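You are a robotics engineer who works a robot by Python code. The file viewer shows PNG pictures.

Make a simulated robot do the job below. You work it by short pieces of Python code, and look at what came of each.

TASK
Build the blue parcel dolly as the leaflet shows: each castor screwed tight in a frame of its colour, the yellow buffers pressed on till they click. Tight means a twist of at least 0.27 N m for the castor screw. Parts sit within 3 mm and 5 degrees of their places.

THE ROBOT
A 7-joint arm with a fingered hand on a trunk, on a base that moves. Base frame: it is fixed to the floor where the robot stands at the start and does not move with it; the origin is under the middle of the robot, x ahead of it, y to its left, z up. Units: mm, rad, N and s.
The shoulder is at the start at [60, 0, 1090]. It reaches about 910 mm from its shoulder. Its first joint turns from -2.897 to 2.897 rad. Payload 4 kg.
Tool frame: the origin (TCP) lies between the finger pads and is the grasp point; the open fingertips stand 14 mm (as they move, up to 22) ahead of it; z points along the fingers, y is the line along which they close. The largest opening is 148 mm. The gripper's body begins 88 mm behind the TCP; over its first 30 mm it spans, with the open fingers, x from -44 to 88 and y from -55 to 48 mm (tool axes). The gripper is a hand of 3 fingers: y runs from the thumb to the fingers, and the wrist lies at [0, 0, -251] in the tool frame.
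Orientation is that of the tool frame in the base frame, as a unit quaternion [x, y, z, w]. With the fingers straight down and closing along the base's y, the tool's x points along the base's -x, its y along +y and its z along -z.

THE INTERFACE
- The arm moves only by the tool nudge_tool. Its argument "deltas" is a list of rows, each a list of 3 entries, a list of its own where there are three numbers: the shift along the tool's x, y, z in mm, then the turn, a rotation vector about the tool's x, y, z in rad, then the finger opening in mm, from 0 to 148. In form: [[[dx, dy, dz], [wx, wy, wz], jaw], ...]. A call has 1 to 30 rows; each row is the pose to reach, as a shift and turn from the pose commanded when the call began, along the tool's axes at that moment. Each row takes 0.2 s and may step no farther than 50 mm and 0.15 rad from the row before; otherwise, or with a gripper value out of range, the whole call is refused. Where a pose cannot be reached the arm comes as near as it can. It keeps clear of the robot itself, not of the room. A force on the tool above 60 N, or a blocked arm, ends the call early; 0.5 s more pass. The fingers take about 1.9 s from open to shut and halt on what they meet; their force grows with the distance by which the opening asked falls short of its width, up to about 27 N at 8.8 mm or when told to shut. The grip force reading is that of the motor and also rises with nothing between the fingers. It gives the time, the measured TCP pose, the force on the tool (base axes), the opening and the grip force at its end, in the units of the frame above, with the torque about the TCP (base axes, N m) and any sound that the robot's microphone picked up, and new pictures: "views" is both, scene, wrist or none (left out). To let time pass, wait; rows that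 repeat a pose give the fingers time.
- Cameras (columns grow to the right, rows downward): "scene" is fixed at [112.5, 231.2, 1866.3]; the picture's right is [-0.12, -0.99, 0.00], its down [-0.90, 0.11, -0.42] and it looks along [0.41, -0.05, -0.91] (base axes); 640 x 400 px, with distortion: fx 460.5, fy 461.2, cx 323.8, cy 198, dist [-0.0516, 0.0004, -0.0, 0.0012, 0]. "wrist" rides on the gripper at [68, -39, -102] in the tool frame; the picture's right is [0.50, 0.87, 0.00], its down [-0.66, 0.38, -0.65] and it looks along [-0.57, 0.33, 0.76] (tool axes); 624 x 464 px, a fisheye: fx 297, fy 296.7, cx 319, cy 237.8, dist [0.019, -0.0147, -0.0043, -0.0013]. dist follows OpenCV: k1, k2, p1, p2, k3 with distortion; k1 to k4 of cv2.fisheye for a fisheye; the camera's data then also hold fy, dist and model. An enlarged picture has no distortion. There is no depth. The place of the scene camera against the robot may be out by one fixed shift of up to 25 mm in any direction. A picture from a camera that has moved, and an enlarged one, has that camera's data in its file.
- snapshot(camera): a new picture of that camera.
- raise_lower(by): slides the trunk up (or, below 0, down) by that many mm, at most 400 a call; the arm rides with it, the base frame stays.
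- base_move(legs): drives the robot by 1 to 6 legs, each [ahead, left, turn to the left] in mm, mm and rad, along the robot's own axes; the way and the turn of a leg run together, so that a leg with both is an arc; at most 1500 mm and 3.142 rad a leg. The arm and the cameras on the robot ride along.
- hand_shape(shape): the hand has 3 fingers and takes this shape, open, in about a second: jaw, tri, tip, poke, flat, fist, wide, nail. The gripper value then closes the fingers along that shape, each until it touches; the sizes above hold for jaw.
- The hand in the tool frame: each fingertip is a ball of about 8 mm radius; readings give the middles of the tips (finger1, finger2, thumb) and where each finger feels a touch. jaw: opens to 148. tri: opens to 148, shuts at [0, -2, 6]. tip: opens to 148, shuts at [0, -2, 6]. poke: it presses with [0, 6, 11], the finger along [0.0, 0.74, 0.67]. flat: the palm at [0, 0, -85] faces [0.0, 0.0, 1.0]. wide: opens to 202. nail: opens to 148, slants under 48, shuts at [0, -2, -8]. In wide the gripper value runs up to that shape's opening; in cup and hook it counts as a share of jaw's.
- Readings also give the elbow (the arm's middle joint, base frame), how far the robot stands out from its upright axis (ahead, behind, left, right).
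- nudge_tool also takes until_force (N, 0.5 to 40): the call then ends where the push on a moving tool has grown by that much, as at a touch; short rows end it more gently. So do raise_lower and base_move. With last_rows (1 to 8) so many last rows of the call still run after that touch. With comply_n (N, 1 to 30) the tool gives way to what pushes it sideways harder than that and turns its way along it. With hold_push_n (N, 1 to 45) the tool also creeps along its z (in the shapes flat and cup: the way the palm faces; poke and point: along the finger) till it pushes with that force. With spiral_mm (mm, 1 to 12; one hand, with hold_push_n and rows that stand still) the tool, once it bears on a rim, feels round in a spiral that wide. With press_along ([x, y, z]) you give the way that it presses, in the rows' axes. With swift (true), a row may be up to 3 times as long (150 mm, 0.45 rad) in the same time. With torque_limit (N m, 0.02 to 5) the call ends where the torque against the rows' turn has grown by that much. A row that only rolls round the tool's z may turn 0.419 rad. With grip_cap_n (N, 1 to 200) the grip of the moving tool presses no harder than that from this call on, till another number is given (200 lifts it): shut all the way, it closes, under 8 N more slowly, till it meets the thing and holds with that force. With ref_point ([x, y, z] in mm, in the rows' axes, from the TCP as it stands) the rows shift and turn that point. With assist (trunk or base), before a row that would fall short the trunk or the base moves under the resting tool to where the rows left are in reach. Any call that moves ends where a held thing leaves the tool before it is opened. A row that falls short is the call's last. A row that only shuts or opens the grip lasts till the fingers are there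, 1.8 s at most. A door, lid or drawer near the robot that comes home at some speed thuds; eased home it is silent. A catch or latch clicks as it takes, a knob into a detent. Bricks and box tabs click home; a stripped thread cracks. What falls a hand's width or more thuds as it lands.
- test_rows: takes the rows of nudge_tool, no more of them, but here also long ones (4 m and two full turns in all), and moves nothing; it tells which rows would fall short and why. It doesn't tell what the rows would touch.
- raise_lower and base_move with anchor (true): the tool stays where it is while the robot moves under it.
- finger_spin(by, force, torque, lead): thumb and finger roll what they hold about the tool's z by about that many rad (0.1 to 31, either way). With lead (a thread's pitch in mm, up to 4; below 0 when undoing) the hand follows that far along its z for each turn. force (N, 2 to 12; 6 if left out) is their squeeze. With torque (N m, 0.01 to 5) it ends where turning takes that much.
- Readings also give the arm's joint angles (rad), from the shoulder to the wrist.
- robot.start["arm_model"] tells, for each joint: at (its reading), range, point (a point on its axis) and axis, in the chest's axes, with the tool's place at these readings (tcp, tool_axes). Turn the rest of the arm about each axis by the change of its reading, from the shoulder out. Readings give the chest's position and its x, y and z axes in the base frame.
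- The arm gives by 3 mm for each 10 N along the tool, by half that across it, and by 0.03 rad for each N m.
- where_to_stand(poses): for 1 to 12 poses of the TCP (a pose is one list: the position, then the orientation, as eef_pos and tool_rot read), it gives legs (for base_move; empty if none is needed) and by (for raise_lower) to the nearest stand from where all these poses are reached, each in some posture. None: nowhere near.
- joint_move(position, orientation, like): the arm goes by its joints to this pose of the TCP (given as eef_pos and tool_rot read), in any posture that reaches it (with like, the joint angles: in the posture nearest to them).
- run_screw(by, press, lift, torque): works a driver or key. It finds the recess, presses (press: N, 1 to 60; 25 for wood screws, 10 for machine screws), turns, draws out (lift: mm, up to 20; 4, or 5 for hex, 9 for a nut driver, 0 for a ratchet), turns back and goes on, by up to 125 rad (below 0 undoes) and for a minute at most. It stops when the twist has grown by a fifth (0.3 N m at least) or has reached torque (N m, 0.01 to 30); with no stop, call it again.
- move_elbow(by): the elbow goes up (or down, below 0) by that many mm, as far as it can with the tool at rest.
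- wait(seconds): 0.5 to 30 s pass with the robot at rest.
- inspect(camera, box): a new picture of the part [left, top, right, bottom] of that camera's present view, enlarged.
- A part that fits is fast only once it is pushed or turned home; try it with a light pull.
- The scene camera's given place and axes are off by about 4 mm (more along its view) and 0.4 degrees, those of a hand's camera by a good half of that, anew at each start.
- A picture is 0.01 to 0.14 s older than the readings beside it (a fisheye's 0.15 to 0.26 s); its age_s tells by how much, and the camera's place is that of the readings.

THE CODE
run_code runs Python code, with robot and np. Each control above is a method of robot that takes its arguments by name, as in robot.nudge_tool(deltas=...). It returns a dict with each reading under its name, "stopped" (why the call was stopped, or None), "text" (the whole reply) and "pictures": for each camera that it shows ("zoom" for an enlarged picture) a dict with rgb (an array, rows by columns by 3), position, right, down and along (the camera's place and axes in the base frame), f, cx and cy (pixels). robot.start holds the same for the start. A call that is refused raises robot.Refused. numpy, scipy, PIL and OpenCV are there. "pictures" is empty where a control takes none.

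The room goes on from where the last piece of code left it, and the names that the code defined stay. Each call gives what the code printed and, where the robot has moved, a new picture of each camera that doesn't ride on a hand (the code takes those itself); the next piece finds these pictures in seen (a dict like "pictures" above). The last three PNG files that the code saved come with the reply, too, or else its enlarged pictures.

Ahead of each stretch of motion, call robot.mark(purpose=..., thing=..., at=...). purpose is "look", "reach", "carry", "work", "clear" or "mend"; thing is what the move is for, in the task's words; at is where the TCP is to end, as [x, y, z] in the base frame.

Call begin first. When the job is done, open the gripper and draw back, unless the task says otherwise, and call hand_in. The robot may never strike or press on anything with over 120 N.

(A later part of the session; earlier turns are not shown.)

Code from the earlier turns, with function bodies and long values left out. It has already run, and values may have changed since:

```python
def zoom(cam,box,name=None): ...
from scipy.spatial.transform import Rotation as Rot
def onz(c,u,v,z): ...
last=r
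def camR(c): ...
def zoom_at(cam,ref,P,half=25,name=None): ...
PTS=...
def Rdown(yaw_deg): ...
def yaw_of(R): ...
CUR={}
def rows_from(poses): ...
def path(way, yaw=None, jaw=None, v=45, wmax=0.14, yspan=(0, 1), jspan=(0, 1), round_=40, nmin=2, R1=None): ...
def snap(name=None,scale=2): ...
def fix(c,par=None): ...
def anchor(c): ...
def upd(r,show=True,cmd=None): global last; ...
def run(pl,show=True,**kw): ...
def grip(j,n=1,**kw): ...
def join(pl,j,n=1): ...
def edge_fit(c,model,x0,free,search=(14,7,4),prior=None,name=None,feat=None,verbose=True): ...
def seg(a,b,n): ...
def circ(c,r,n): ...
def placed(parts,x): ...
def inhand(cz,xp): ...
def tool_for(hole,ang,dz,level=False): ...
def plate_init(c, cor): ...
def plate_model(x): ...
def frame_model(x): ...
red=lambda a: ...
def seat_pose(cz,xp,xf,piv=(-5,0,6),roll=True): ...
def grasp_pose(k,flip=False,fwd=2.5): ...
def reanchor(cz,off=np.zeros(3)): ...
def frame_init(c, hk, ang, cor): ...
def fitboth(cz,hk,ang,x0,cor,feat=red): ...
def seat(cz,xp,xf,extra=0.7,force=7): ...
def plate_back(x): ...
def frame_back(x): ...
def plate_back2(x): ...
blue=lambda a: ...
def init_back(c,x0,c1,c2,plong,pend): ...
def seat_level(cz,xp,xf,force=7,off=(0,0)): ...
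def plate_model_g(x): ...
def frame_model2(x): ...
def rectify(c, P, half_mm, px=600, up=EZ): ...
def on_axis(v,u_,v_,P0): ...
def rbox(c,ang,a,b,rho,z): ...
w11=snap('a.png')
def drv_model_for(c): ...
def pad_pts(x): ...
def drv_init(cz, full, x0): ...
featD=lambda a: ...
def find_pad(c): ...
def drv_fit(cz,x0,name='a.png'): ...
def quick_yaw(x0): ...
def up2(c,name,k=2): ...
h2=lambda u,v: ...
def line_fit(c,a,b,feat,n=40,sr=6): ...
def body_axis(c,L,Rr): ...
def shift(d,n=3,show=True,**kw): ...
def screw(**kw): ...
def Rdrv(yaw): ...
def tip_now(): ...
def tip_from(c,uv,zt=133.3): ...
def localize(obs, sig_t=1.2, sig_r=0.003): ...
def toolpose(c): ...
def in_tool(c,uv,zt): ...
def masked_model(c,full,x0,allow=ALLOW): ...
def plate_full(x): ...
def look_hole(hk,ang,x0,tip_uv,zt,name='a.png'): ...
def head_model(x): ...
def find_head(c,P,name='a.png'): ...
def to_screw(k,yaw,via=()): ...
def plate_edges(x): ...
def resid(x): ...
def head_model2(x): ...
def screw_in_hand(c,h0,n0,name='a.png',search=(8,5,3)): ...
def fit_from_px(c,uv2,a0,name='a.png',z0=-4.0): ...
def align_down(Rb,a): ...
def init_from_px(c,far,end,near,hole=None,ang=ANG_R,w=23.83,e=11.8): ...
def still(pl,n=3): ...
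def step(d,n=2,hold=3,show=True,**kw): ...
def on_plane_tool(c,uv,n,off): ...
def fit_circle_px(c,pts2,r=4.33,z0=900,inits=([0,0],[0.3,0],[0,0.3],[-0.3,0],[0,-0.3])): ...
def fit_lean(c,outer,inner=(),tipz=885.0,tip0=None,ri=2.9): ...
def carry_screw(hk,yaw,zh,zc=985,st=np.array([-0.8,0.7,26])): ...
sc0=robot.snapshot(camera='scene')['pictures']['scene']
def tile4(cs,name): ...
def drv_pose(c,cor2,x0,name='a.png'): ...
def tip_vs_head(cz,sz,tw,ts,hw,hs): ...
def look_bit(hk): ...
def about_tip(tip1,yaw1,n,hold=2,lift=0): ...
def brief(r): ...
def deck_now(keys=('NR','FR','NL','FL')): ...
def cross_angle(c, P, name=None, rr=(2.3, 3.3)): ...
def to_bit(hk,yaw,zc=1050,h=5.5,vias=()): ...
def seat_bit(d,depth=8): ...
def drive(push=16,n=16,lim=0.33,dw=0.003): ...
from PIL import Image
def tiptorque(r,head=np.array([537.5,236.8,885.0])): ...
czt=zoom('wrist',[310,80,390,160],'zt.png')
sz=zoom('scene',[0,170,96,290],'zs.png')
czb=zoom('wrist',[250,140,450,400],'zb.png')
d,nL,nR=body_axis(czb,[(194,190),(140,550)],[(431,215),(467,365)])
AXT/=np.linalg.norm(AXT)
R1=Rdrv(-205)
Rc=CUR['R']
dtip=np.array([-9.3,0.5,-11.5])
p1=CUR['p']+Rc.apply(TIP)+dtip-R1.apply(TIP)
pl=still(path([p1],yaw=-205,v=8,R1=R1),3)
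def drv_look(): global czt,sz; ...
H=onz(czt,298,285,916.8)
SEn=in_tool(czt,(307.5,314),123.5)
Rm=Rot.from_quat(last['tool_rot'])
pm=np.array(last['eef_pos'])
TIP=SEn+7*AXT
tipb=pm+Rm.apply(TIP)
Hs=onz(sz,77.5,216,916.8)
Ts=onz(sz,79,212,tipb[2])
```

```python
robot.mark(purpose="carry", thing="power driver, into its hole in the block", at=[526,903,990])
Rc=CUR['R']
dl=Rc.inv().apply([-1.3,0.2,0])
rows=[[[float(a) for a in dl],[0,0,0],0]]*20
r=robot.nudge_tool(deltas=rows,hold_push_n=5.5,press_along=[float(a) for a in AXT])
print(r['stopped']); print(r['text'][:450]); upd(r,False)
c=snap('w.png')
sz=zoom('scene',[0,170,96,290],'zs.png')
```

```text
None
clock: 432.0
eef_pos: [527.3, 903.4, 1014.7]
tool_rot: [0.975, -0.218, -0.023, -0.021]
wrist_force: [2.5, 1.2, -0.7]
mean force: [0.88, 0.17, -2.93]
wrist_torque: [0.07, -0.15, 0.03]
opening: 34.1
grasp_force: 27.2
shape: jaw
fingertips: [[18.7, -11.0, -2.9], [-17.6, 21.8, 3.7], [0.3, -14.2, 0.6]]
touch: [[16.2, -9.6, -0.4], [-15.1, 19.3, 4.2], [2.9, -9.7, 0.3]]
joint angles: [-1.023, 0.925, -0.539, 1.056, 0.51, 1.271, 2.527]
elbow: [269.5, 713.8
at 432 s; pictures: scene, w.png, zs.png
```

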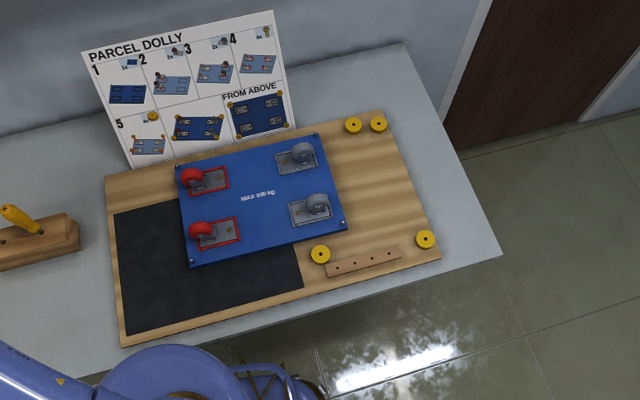

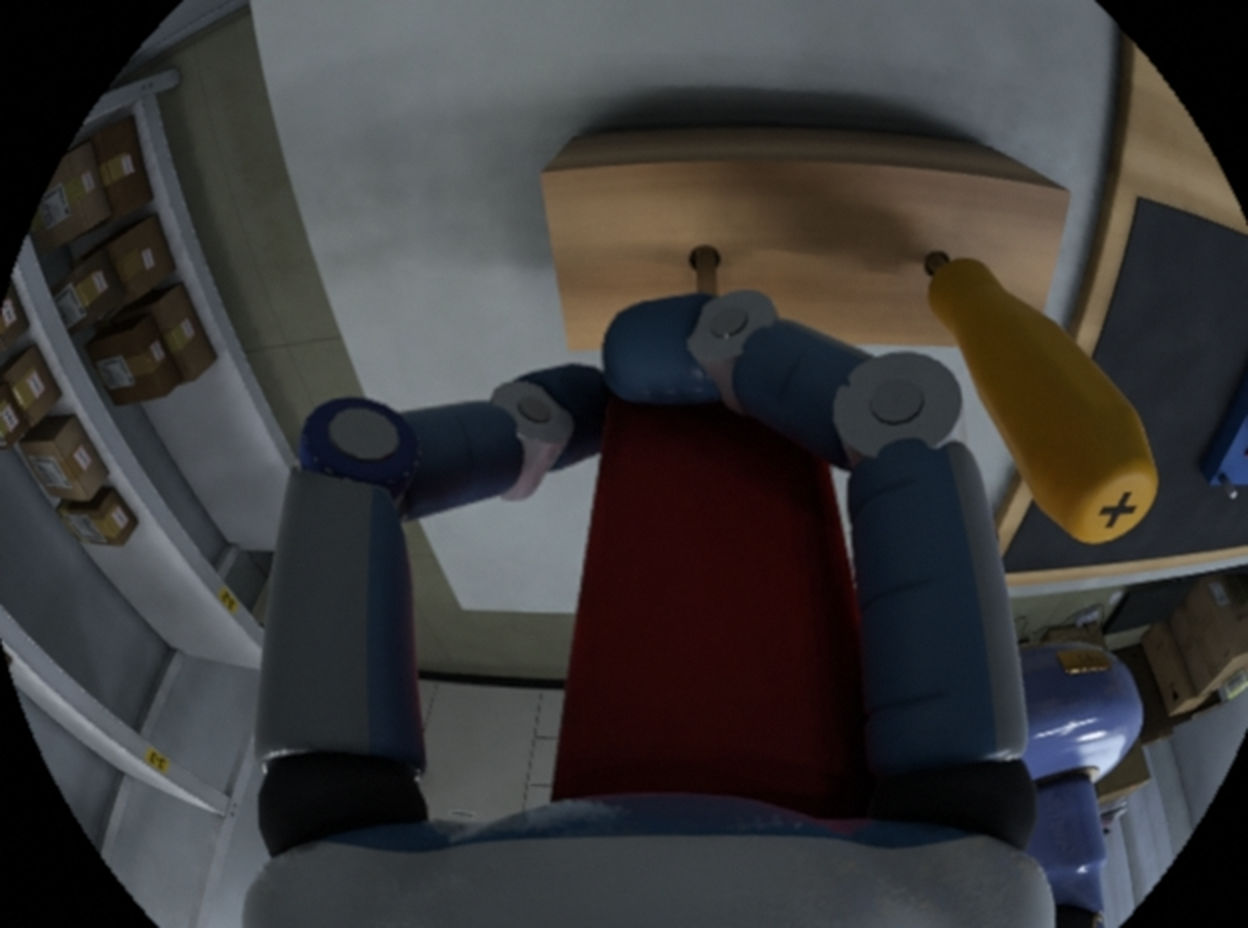

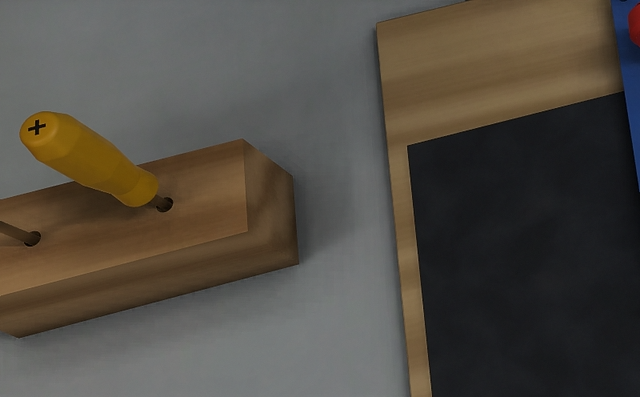

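```python
Rc=CUR['R']
dl=Rc.inv().apply([0.8,0.3,0])
rows=[[[float(a) for a in dl],[0,0,0],0]]*18
r=robot.nudge_tool(deltas=rows,hold_push_n=6,press_along=[float(a) for a in AXT])
print(r['stopped']); print(r['text'][:450]); upd(r,False)
c=snap('w.png')
sz=zoom('scene',[0,170,96,290],'zs.png')
```

```text
None
clock: 436.1
eef_pos: [529.1, 903.7, 1007.5]
tool_rot: [0.975, -0.218, -0.025, -0.02]
wrist_force: [3.0, 2.0, 2.7]
mean force: [1.79, 0.67, 1.51]
wrist_torque: [0.02, 0.02, 0.01]
opening: 34.2
grasp_force: 27.2
shape: jaw
fingertips: [[18.7, -11.0, -2.9], [-18.7, 22.0, 3.5], [0.3, -14.2, 0.6]]
touch: [[15.5, -9.0, -0.8], [-15.0, 18.9, 3.6], [3.3, -10.7, -0.5]]
joint angles: [-1.018, 0.937, -0.534, 1.049, 0.513, 1.269, 2.525]
elbow: [273.2, 716.9,
at 436 s; pictures: scene, w.png, zs.png
```

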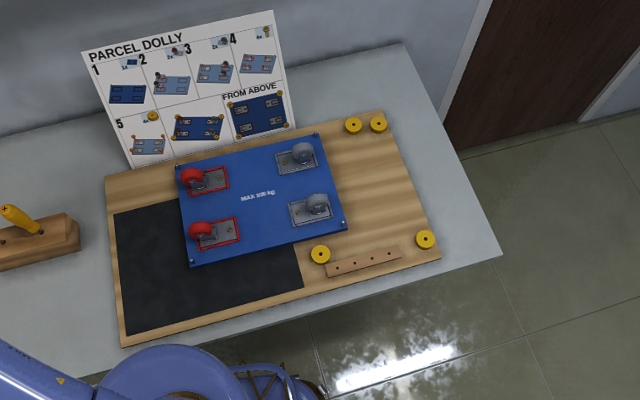

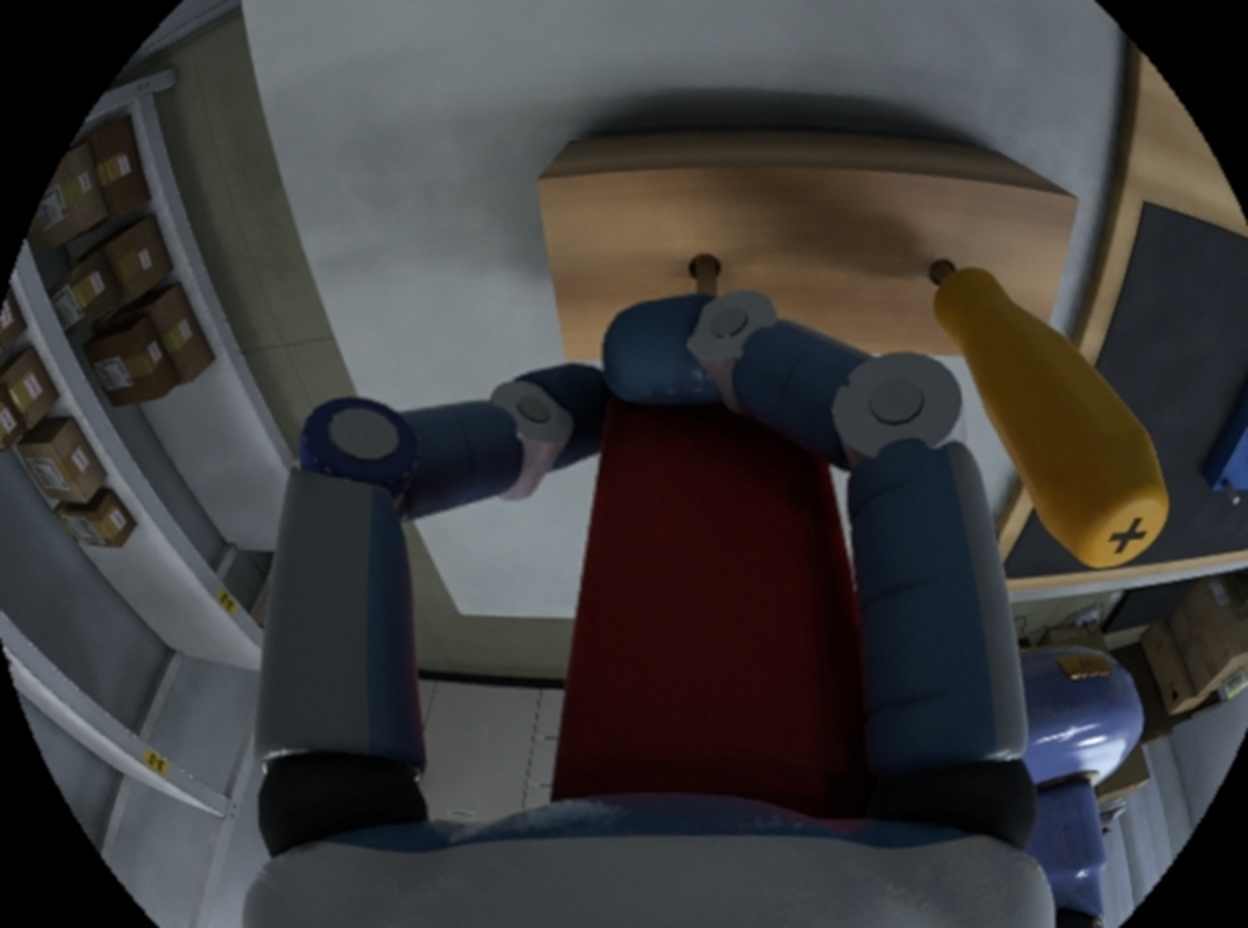

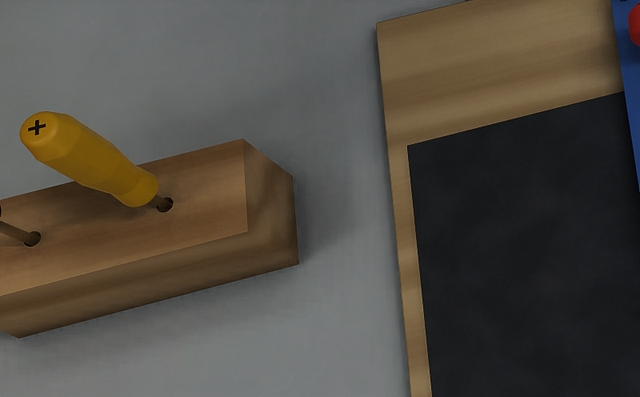

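```python
Rc=CUR['R']
ref=TIP-20*AXT
w=Rc.inv().apply([-0.008,0.032,0])
rows=[[[0,0,0],[float(a) for a in w*min(1,(i+1)/4)],0] for i in range(14)]
r=robot.nudge_tool(deltas=rows,hold_push_n=6,press_along=[float(a) for a in AXT],ref_point=[float(a) for a in ref])
print(r['stopped']); print(r['text'][:450]); upd(r,False)
c=snap('w.png')
sz=zoom('scene',[0,170,96,290],'zs.png')
```

```text
None
clock: 439.4
eef_pos: [530.3, 904.6, 985.3]
tool_rot: [0.975, -0.217, -0.037, -0.011]
wrist_force: [1.9, -1.3, 3.0]
mean force: [1.12, 0.33, -1.47]
wrist_torque: [0.08, 0.0, 0.08]
opening: 34.4
grasp_force: 27.6
shape: jaw
fingertips: [[19.3, -12.0, -2.8], [-18.7, 22.0, 3.5], [0.3, -14.2, 0.6]]
touch: [[15.7, -8.1, -0.6], [-15.1, 18.8, 4.7], [3.5, -10.3, -0.4]]
joint angles: [-0.991, 0.998, -0.517, 0.997, 0.524, 1.285, 2.527]
elbow: [282.2, 718.6
at 441 s; pictures: scene, w.png, zs.png
```

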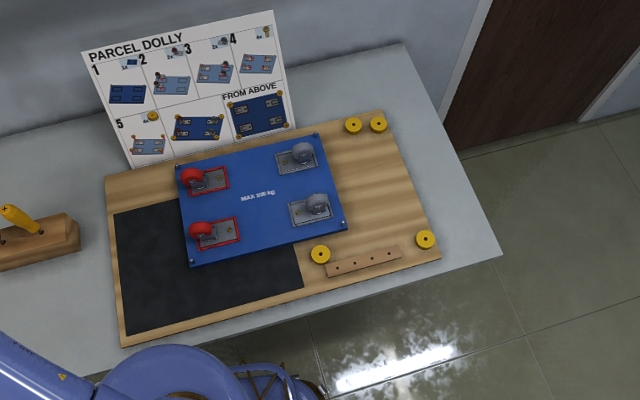

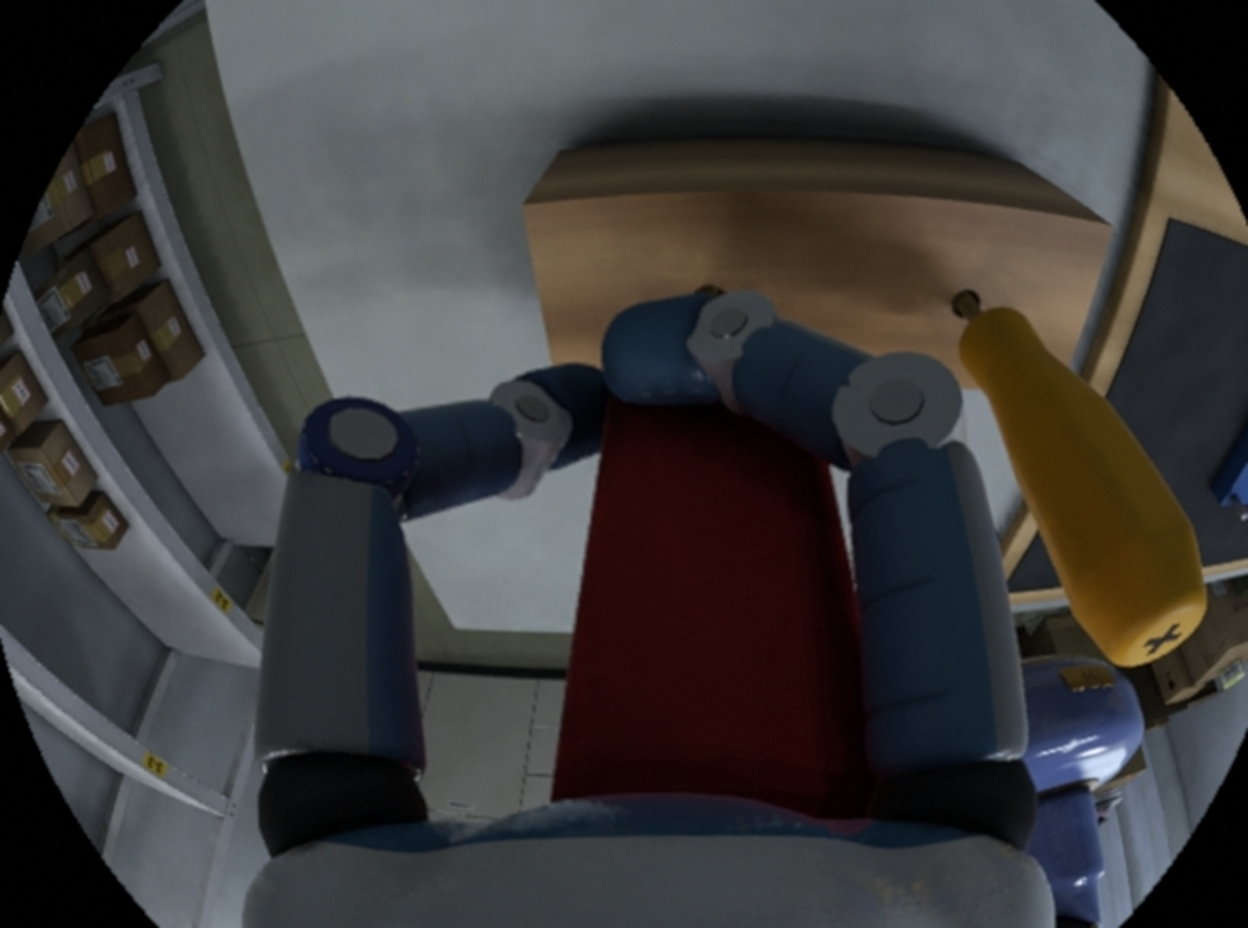

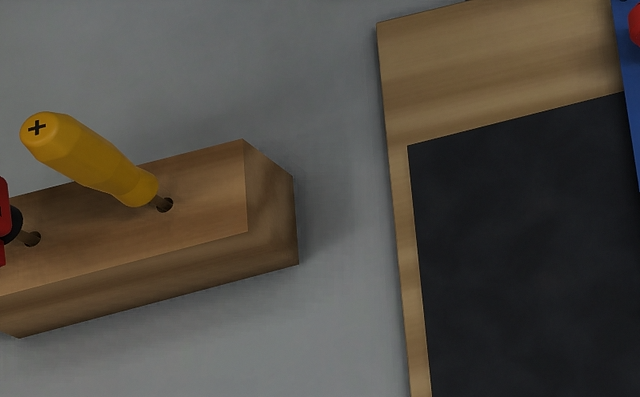

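```python
robot.mark(purpose="clear", thing="power driver", at=[533,890,1110])
pm=np.array(last['eef_pos']); Rc=CUR['R']; p0=CUR['p'].copy()
print(p0,pm)
ax=np.array([534.5,886.0,0]); 
poses=[(p0+[0,0,3.5],Rc,0),(p0+[0,0,4.0],Rc,0),(p0+[0,0,4.0],Rc,48)]
for i in range(1,7):
    s=0.5-0.5*np.cos(np.pi*i/6)
    Rz=Rot.from_rotvec([0,0,np.radians(17)*s])
    rel=p0-ax; rel[2]=0
    p=ax+Rz.apply(rel)*(1-0.75*s); p[2]=p0[2]+4+10*s
    poses.append((p,Rz*Rc,min(82,48+17*i)))
poses+= [poses[-1]]*2
r=run((poses,-188,82))
print(r['fingertips'],r['touch'])
c=snap('w.png')
sz=zoom('scene',[0,170,96,290],'zs.png')
```

```text
[530.3 904.6 985.3] [530.3 904.6 985.3]
clock: 444.3
eef_pos: [533.0, 890.0, 997.3]
wrist_force: [-0.1, 0.3, 0.8]
mean force: [-0.12, 0.09, -0.17]
wrist_torque: [-0.02, -0.04, 0.0]
opening: 81.8
grasp_force: 0.0
fingertips: [[43.0, 24.2, 6.4], [-42.3, 24.6, 6.4], [0.1, -49.0, 5.5]]
joint angles: [-0.958, 0.956, -0.466, 1.021, 0.461, 1.3, 2.236]
yaw meas 171.83 tilt [-4.39  1.23] meas-cmd [ 0.86 -0.14 -2.  ] stopped None
Traceback (most recent call last):
  File "code201", line 15, in <module>
    print(r['fingertips'],r['touch'])
                          ~^^^^^^^^^
KeyError: 'touch'
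at 444 s; pictures: scene
```

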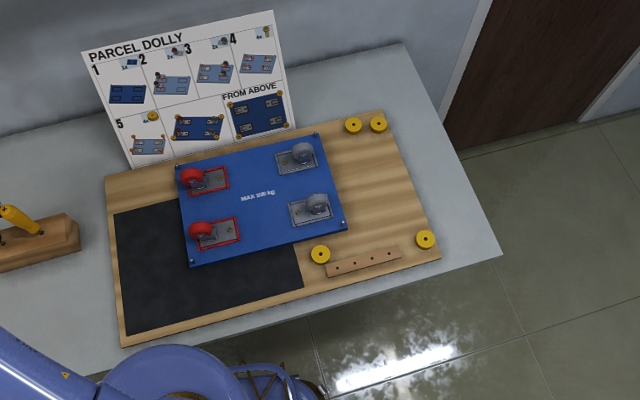

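```python
c=snap('w.png')
sz=zoom('scene',[0,170,96,290],'zs.png')
```

```text
at 444 s; pictures: w.png, zs.png
```

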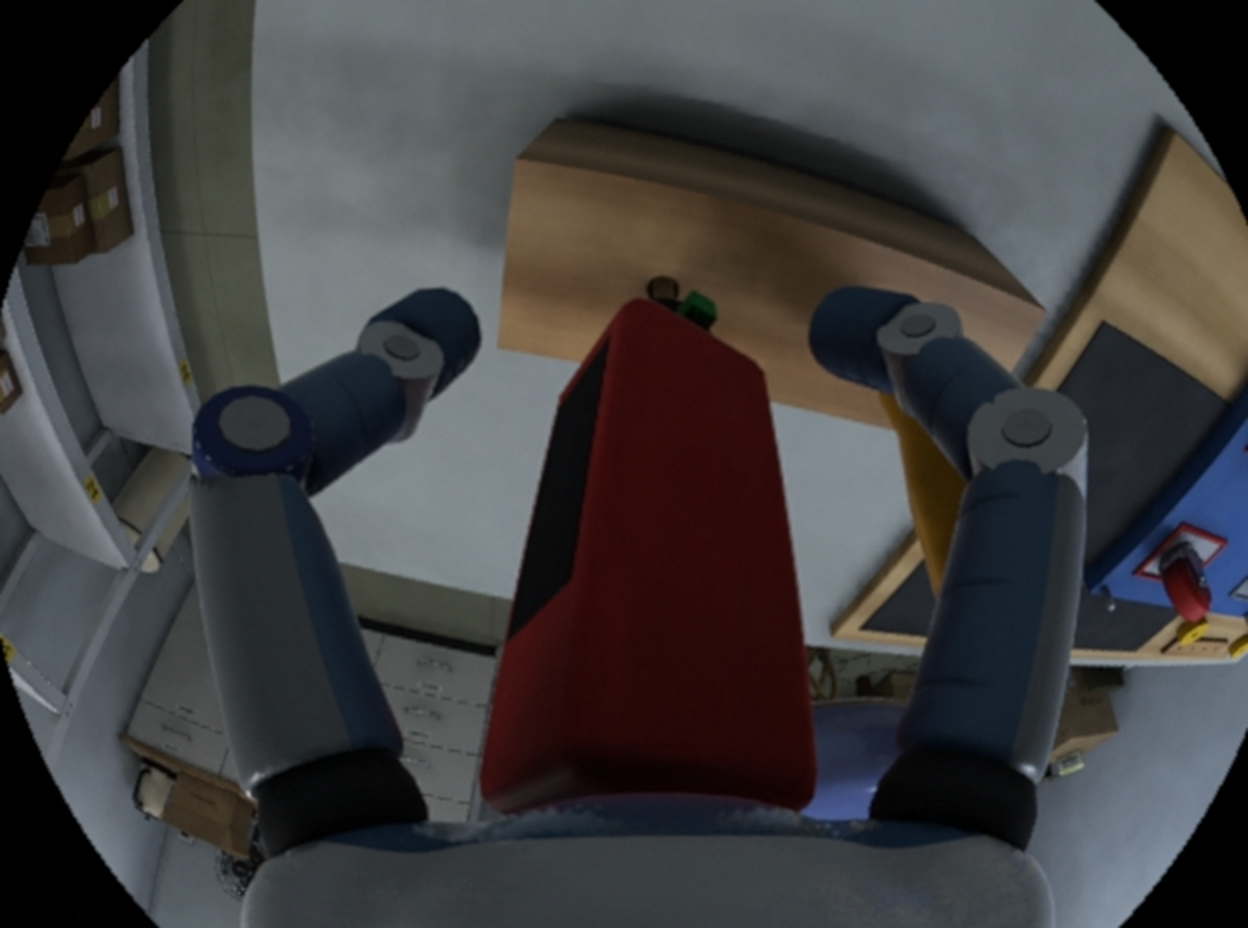

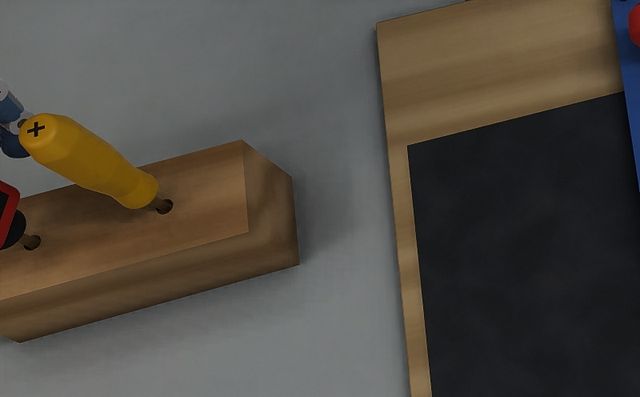

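```python
a=onz(c,*h2(655,303),945); b=onz(c,*h2(755,360),945); d=b-a
print('driver edge heading',np.degrees(np.arctan2(d[1],d[0])),'orig -81.1')
a=onz(c,*h2(522,159),917); b=onz(c,*h2(1040,304),917); d=b-a
print('block edge heading',np.degrees(np.arctan2(d[1],d[0])))
NOW,dang=deck_now(); print(NOW,dang)
z1=zoom('scene',[110,95,300,175],'l.png')
z2=zoom('scene',[160,100,460,290],'d.png')
print({k:PTS[k] for k in ['bA','bB','bC','bD']})
```

```text
driver edge heading -98.77293406368872 orig -81.1
block edge heading -79.4282322665973
NR 0.99 (-25, 0); FR 0.99 (1, -5); NL 0.99 (-31, -36); FL 0.97 (-3, -35); deck turned -0.92
{'hRF': array([652.92, 412.94, 891.  ]), 'hGF': array([675.47, 256.62, 891.  ]), 'hRN': array([518.2 , 393.91, 891.  ]), 'hGN': array([540.7 , 237.31, 891.  ]), 'FL': array([692.35, 510.64, 900.22]), 'FR': array([741.03, 173.78, 898.78]), 'NL': array([452.82, 476.27, 900.04]), 'NR': array([501.03, 139.73, 899.62])} -0.9217277222900212
{'bA': array([446.36, -40.57, 876.09]), 'bB': array([440.16, 196.96, 876.07]), 'bC': array([762.53,  10.92, 876.09]), 'bD': array([767.04,  74.58, 876.08])}
at 444 s; pictures: l.png, d.png
```

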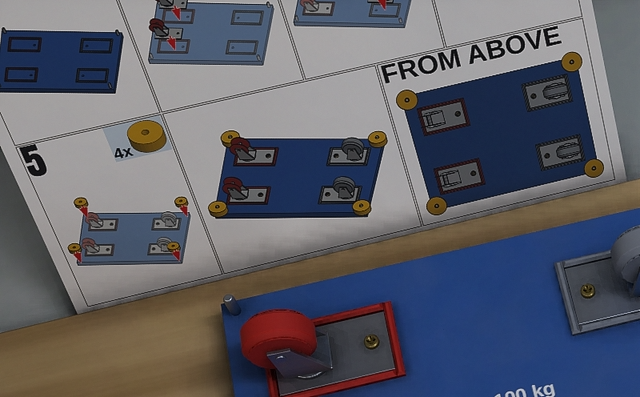

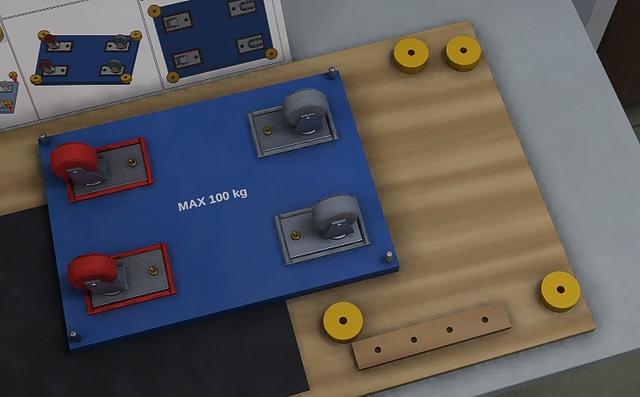

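```python
sz=zoom('scene',[0,222,26,256],'zs.png')
s0=robot.start['pictures']['scene']['rgb']; s1=seen['scene']['rgb']
im=np.hstack([s0[195:275,0:50],s1[195:275,0:50]])
Image.fromarray(im).resize((1000,800),Image.BICUBIC).save('cmp.png')
cz=zoom('wrist',[260,125,410,230],'zb.png')
```

```text
at 444 s; pictures: zs.png, cmp.png, zb.png
```

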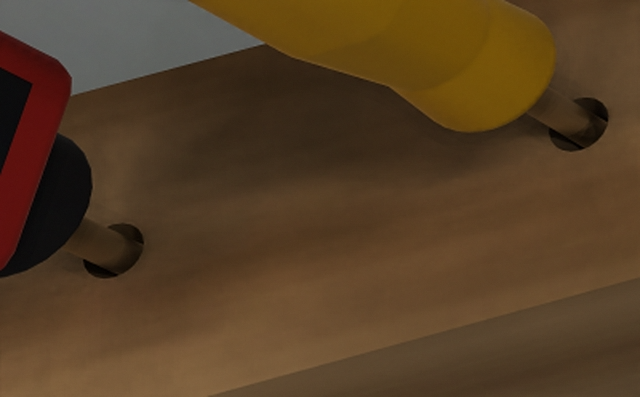

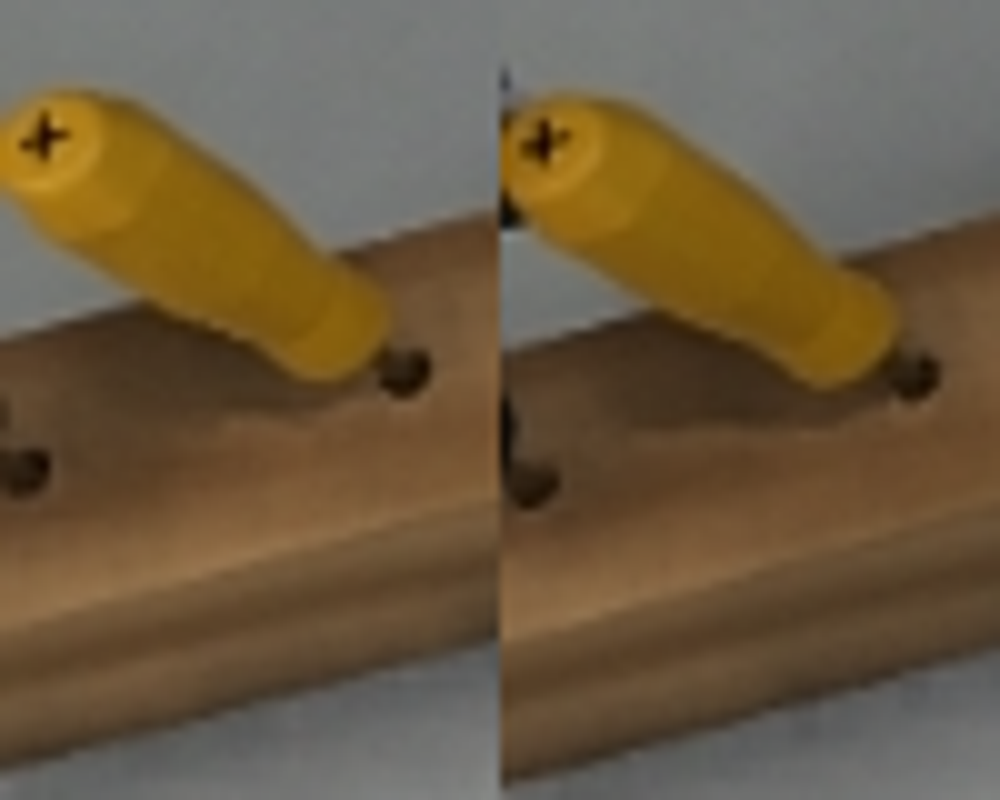

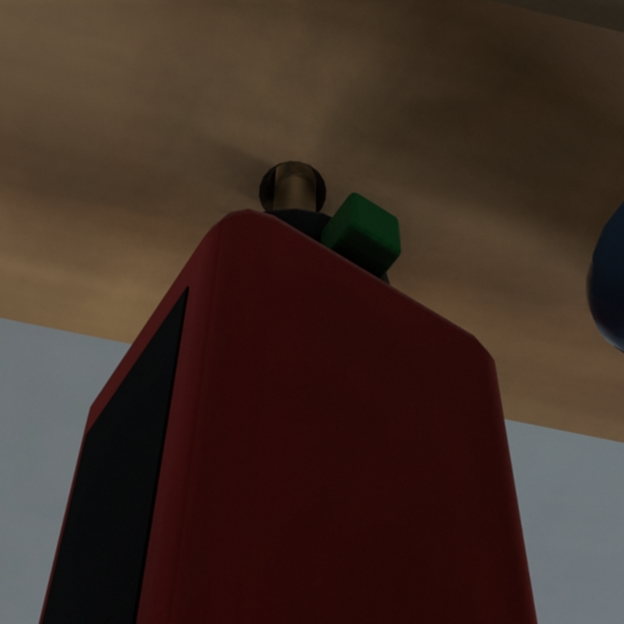

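```python
a=onz(sz,0,170,955); b=onz(sz,31,83,955); d=b-a
print('scene: pad edge heading',np.degrees(np.arctan2(d[1],d[0])),'orig 8.9')
a=onz(cz,272,215,950); b=onz(cz,474,336,950); d=b-a
print('wrist: edge heading',np.degrees(np.arctan2(d[1],d[0])),'orig -81.1')
a=onz(cz,187,287,955); b=onz(cz,85,436,955); d=a-b
print('wrist: pad edge heading',np.degrees(np.arctan2(d[1],d[0])),'orig 8.9')
print(CUR)
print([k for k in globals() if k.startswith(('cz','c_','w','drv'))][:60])
```

```text
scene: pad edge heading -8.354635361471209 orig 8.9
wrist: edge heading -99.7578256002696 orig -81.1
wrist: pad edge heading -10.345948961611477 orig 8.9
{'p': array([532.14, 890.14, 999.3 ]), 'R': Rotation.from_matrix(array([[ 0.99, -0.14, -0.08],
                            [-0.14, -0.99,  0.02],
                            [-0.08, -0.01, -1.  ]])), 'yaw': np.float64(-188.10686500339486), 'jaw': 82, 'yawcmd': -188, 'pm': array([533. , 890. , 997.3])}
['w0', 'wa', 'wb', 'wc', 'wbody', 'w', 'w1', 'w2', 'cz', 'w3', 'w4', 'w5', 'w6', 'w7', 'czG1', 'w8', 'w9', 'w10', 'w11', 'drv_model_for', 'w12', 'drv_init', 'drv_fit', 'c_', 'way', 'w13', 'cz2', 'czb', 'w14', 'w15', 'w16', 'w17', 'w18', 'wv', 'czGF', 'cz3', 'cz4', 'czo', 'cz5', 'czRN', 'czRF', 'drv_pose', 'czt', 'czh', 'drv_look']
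at 444 s; pictures: none, as the robot has not moved
```

```python
ims=[]
for k in ['w10','w11','w12','w13']:
    v=globals()[k]
    print(k,np.round(v['position']),v['rgb'].shape)
    ims.append(v['rgb'])
Image.fromarray(np.vstack([np.hstack(ims[:2]),np.hstack(ims[2:])])).save('t.png')
```

```text
w10 [ 406.  949. 1212.] (464, 624, 3)
w11 [ 488.  954. 1103.] (464, 624, 3)
w12 [ 487.  950. 1089.] (464, 624, 3)
w13 [ 459.  220. 1131.] (464, 624, 3)
at 444 s; pictures: t.png
```

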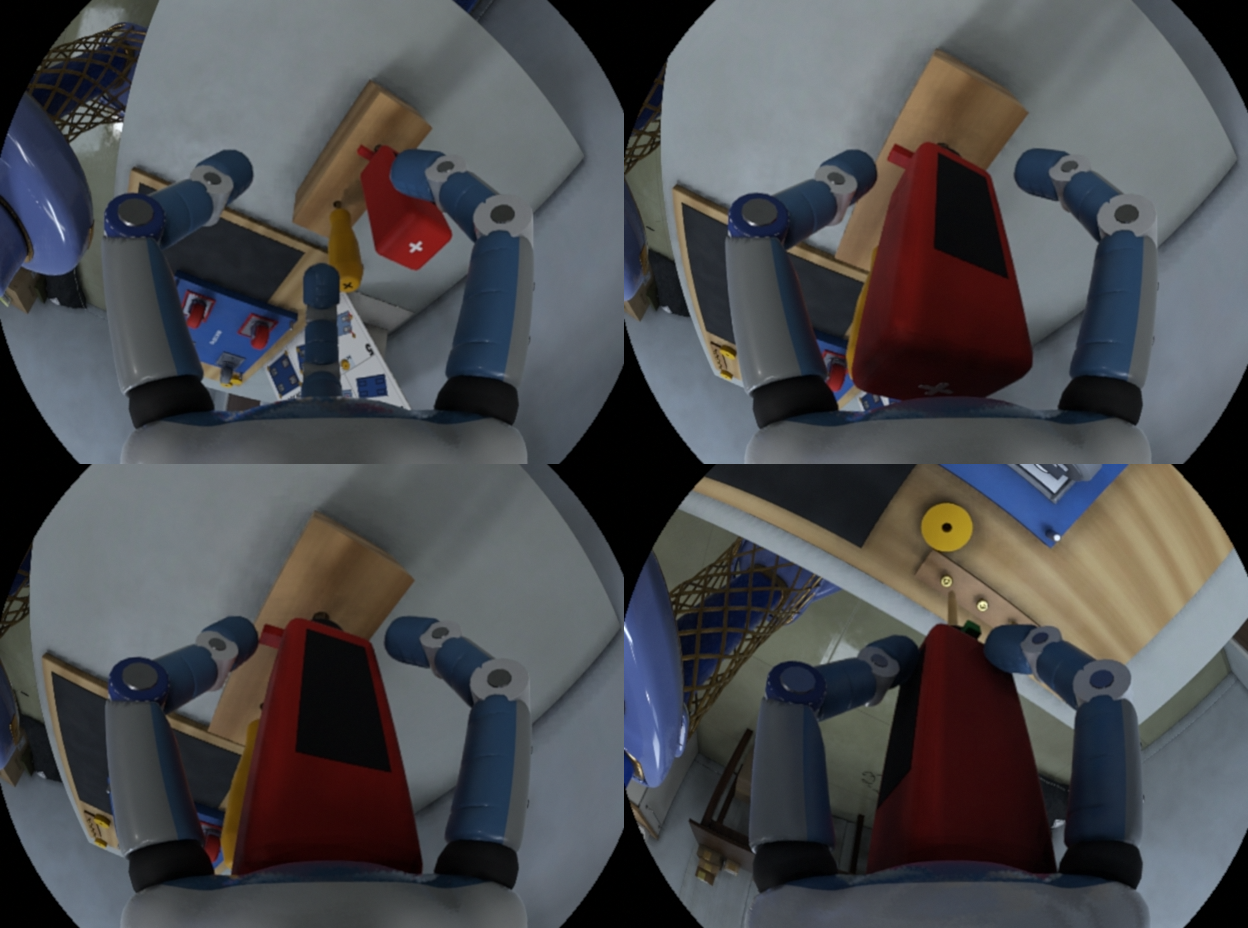

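```python
a=onz(w11,938-624,157,955); b=onz(w11,985-624,183,955); d=b-a
print('orig pad edge heading',np.degrees(np.arctan2(d[1],d[0])))
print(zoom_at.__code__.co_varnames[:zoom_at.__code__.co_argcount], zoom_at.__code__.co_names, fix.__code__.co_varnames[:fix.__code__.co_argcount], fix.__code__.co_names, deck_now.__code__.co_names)
zB=zoom('scene',[295,215,375,285],'zB.png')
zC=zoom('scene',[335,105,395,145],'zC.png')
zA=zoom('scene',[395,220,455,265],'zA.png')
print(zB['position'],sc0['position'])
```

```text
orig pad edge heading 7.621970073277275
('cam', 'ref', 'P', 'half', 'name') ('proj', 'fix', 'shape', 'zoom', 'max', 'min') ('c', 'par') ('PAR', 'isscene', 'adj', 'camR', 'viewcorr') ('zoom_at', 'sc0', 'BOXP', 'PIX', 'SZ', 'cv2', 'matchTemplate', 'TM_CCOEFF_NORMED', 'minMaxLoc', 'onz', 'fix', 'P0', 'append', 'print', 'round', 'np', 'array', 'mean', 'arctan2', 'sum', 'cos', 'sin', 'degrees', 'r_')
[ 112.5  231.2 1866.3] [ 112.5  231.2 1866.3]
at 444 s; pictures: zB.png, zC.png, zA.png
```

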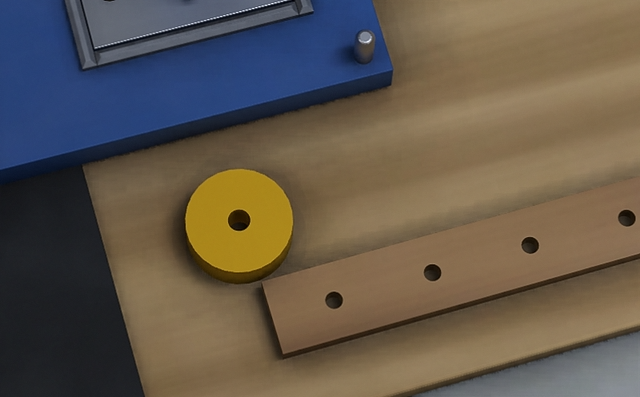

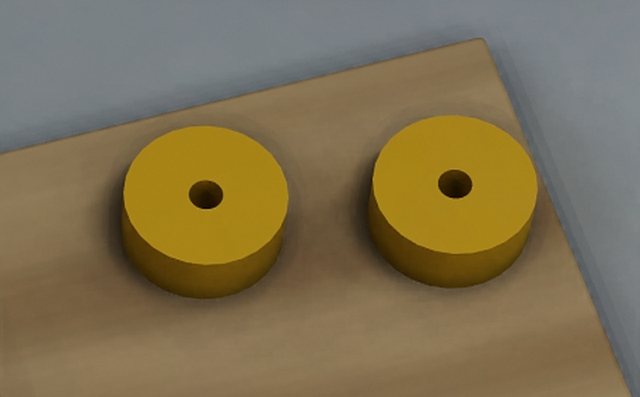

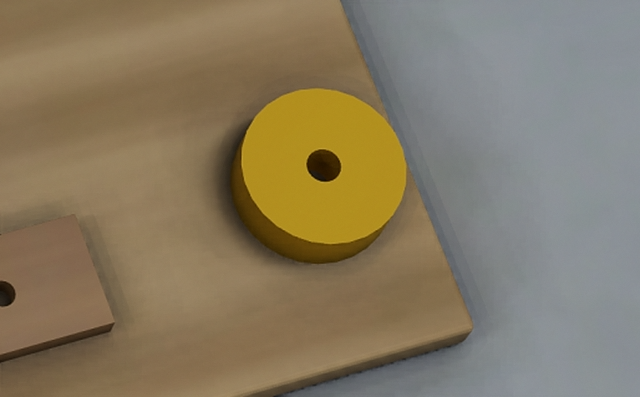

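```python
fB,fC,fA=fix(zB),fix(zC),fix(zA)
BUF={'bB':onz(fB,239,220,876.2),'bD':onz(fC,206,194.5,876.2),'bC':onz(fC,455,184,876.2),'bA':onz(fA,324,165.5,876.2)}
for k,v in BUF.items(): print(k,v,PTS[k])
print('dia',np.linalg.norm(onz(fC,123.5,197,876.2)-onz(fC,288.5,192,876.2)),'hole',np.linalg.norm(onz(fC,188.5,195,876.2)-onz(fC,223.5,194,876.2)))
print('pin dia',np.linalg.norm(onz(fB,353,47,890)-onz(fB,375,47,890)))
for nm,uv,z in [('strip FL',(263,283),866),('strip NL',(283,354),866),('strip far edge',(640,177),866),('deck corner',(392,69),879.6),('deck edge',(0,168),879.6)]:
    P=onz(fB,*uv,z); d=P-BUF['bB']; print(nm,P,'r',round(np.hypot(d[0],d[1]),1),'head',round(np.degrees(np.arctan2(d[1],d[0]))))
for nm,uv,z in [('strip FR',(75,215),866),('strip NR',(114,323),866)]:
    P=onz(fA,*uv,z); d=P-BUF['bA']; print(nm,P,'r',round(np.hypot(d[0],d[1]),1),'head',round(np.degrees(np.arctan2(d[1],d[0]))))
def pose(P,yaw): return [float(a) for a in P]+[float(a) for a in Rdown(yaw).as_quat()]
ps=[pose(BUF['bB'],-165),pose(BUF['bA'],-120),pose(BUF['bC'],-180),pose(BUF['bD'],-120),
    pose(NOW['NL'],-109),pose(NOW['FL'],-115),pose(NOW['NR'],-165),pose(NOW['FR'],-179)]
print(robot.where_to_stand(poses=ps)['text'])
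print(last['joint angles'], last['chest position'])
```

```text
bB [439.97 196.83 876.2 ] [440.16 196.96 876.07]
bD [767.01  74.4  876.2 ] [767.04  74.58 876.08]
bC [762.44  10.96 876.2 ] [762.53  10.92 876.09]
bA [446.16 -40.6  876.2 ] [446.36 -40.57 876.09]
dia 42.05745456976828 hole 8.920134060057325
pin dia 8.699701731724257
strip FL [416.7  190.27 866.  ] r 24.2 head -164
strip NL [387.76 186.09 866.  ] r 53.3 head -168
strip far edge [441.58  36.61 866.  ] r 160.2 head -89
deck corner [493.76 129.01 879.6 ] r 86.6 head -52
deck edge [471.35 287.29 879.6 ] r 95.7 head 71
strip FR [444.12  22.69 866.  ] r 63.3 head 92
strip NR [414.6   18.32 866.  ] r 66.8 head 118
legs: [[150.0, -225.0, 0.0]]
by: -200.0
[-0.958, 0.956, -0.466, 1.021, 0.461, 1.3, 2.236] [44.3, 478.7, 1152.9]
at 444 s; pictures: scene
```

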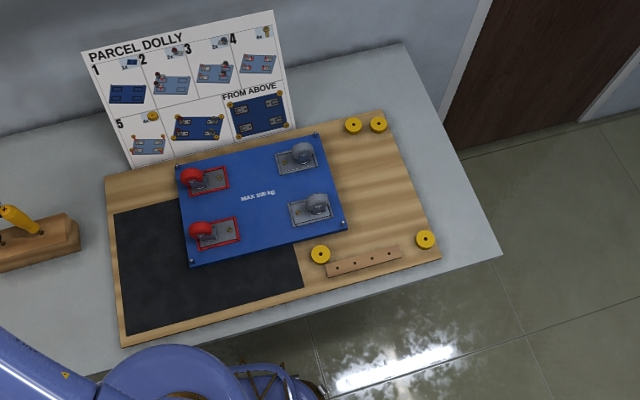

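```python
ZG=879.5
hov=np.r_[BUF['bB'][:2],ZG+40]
pl=path([[533,889,1128],[497,690,1112],[447,262,1000],hov],yaw=-95,jaw=56,v=48,round_=36,yspan=(0.17,0.92),jspan=(0.3,0.6))
pl=still(pl,3)
print(len(pl[0]))
for q in pl[0][:8]: print(np.round(q[0],0), round(yaw_of(q[1]),1), q[2])
t=robot.test_rows(deltas=rows_from(pl[0])[:30]); print(t['text'])
```

```text
26
[ 532.  890. 1004.] 171.9 82.0
[ 532.  890. 1020.] 171.9 82.0
[ 532.  890. 1045.] 171.9 82.0
[ 533.  889. 1081.] 171.9 82.0
[ 531.  876. 1121.] 174.0 82.0
[ 522.  831. 1123.] 179.2 82.0
[ 514.  784. 1120.] -174.8 81.6231884057971
[ 506.  738. 1116.] -168.8 77.85507246376811
every row is in reach
fingertips at the last pose, as now bent (base frame): [[466.0, 238.0, 908.0], [460.0, 153.0, 908.0], [390.0, 201.0, 908.0]]
at 444 s; pictures: scene
```

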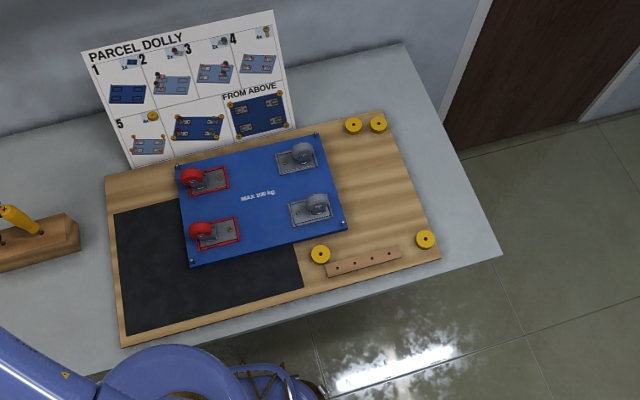

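```python
robot.mark(purpose="reach", thing="first yellow buffer", at=[440,197,880])
r=run(pl)
c=snap('w.png')
sz=zoom('scene',[0,170,96,290],'zs.png')
```

```text
clock: 449.6
eef_pos: [439.3, 195.9, 912.8]
wrist_force: [-0.6, -0.1, -0.3]
mean force: [0.0, -0.3, -0.42]
wrist_torque: [-0.03, -0.01, 0.0]
opening: 57.0
grasp_force: 0.0
fingertips: [[30.8, 17.6, 6.4], [-31.5, 17.5, 6.1], [-0.7, -35.9, 6.2]]
joint angles: [0.384, 0.649, -0.396, 1.916, 0.396, 0.656, -0.934]
yaw meas -95.27 tilt [-0.07  0.25] meas-cmd [-0.67 -0.93 -6.7 ] stopped None
at 450 s; pictures: scene, w.png, zs.png
```

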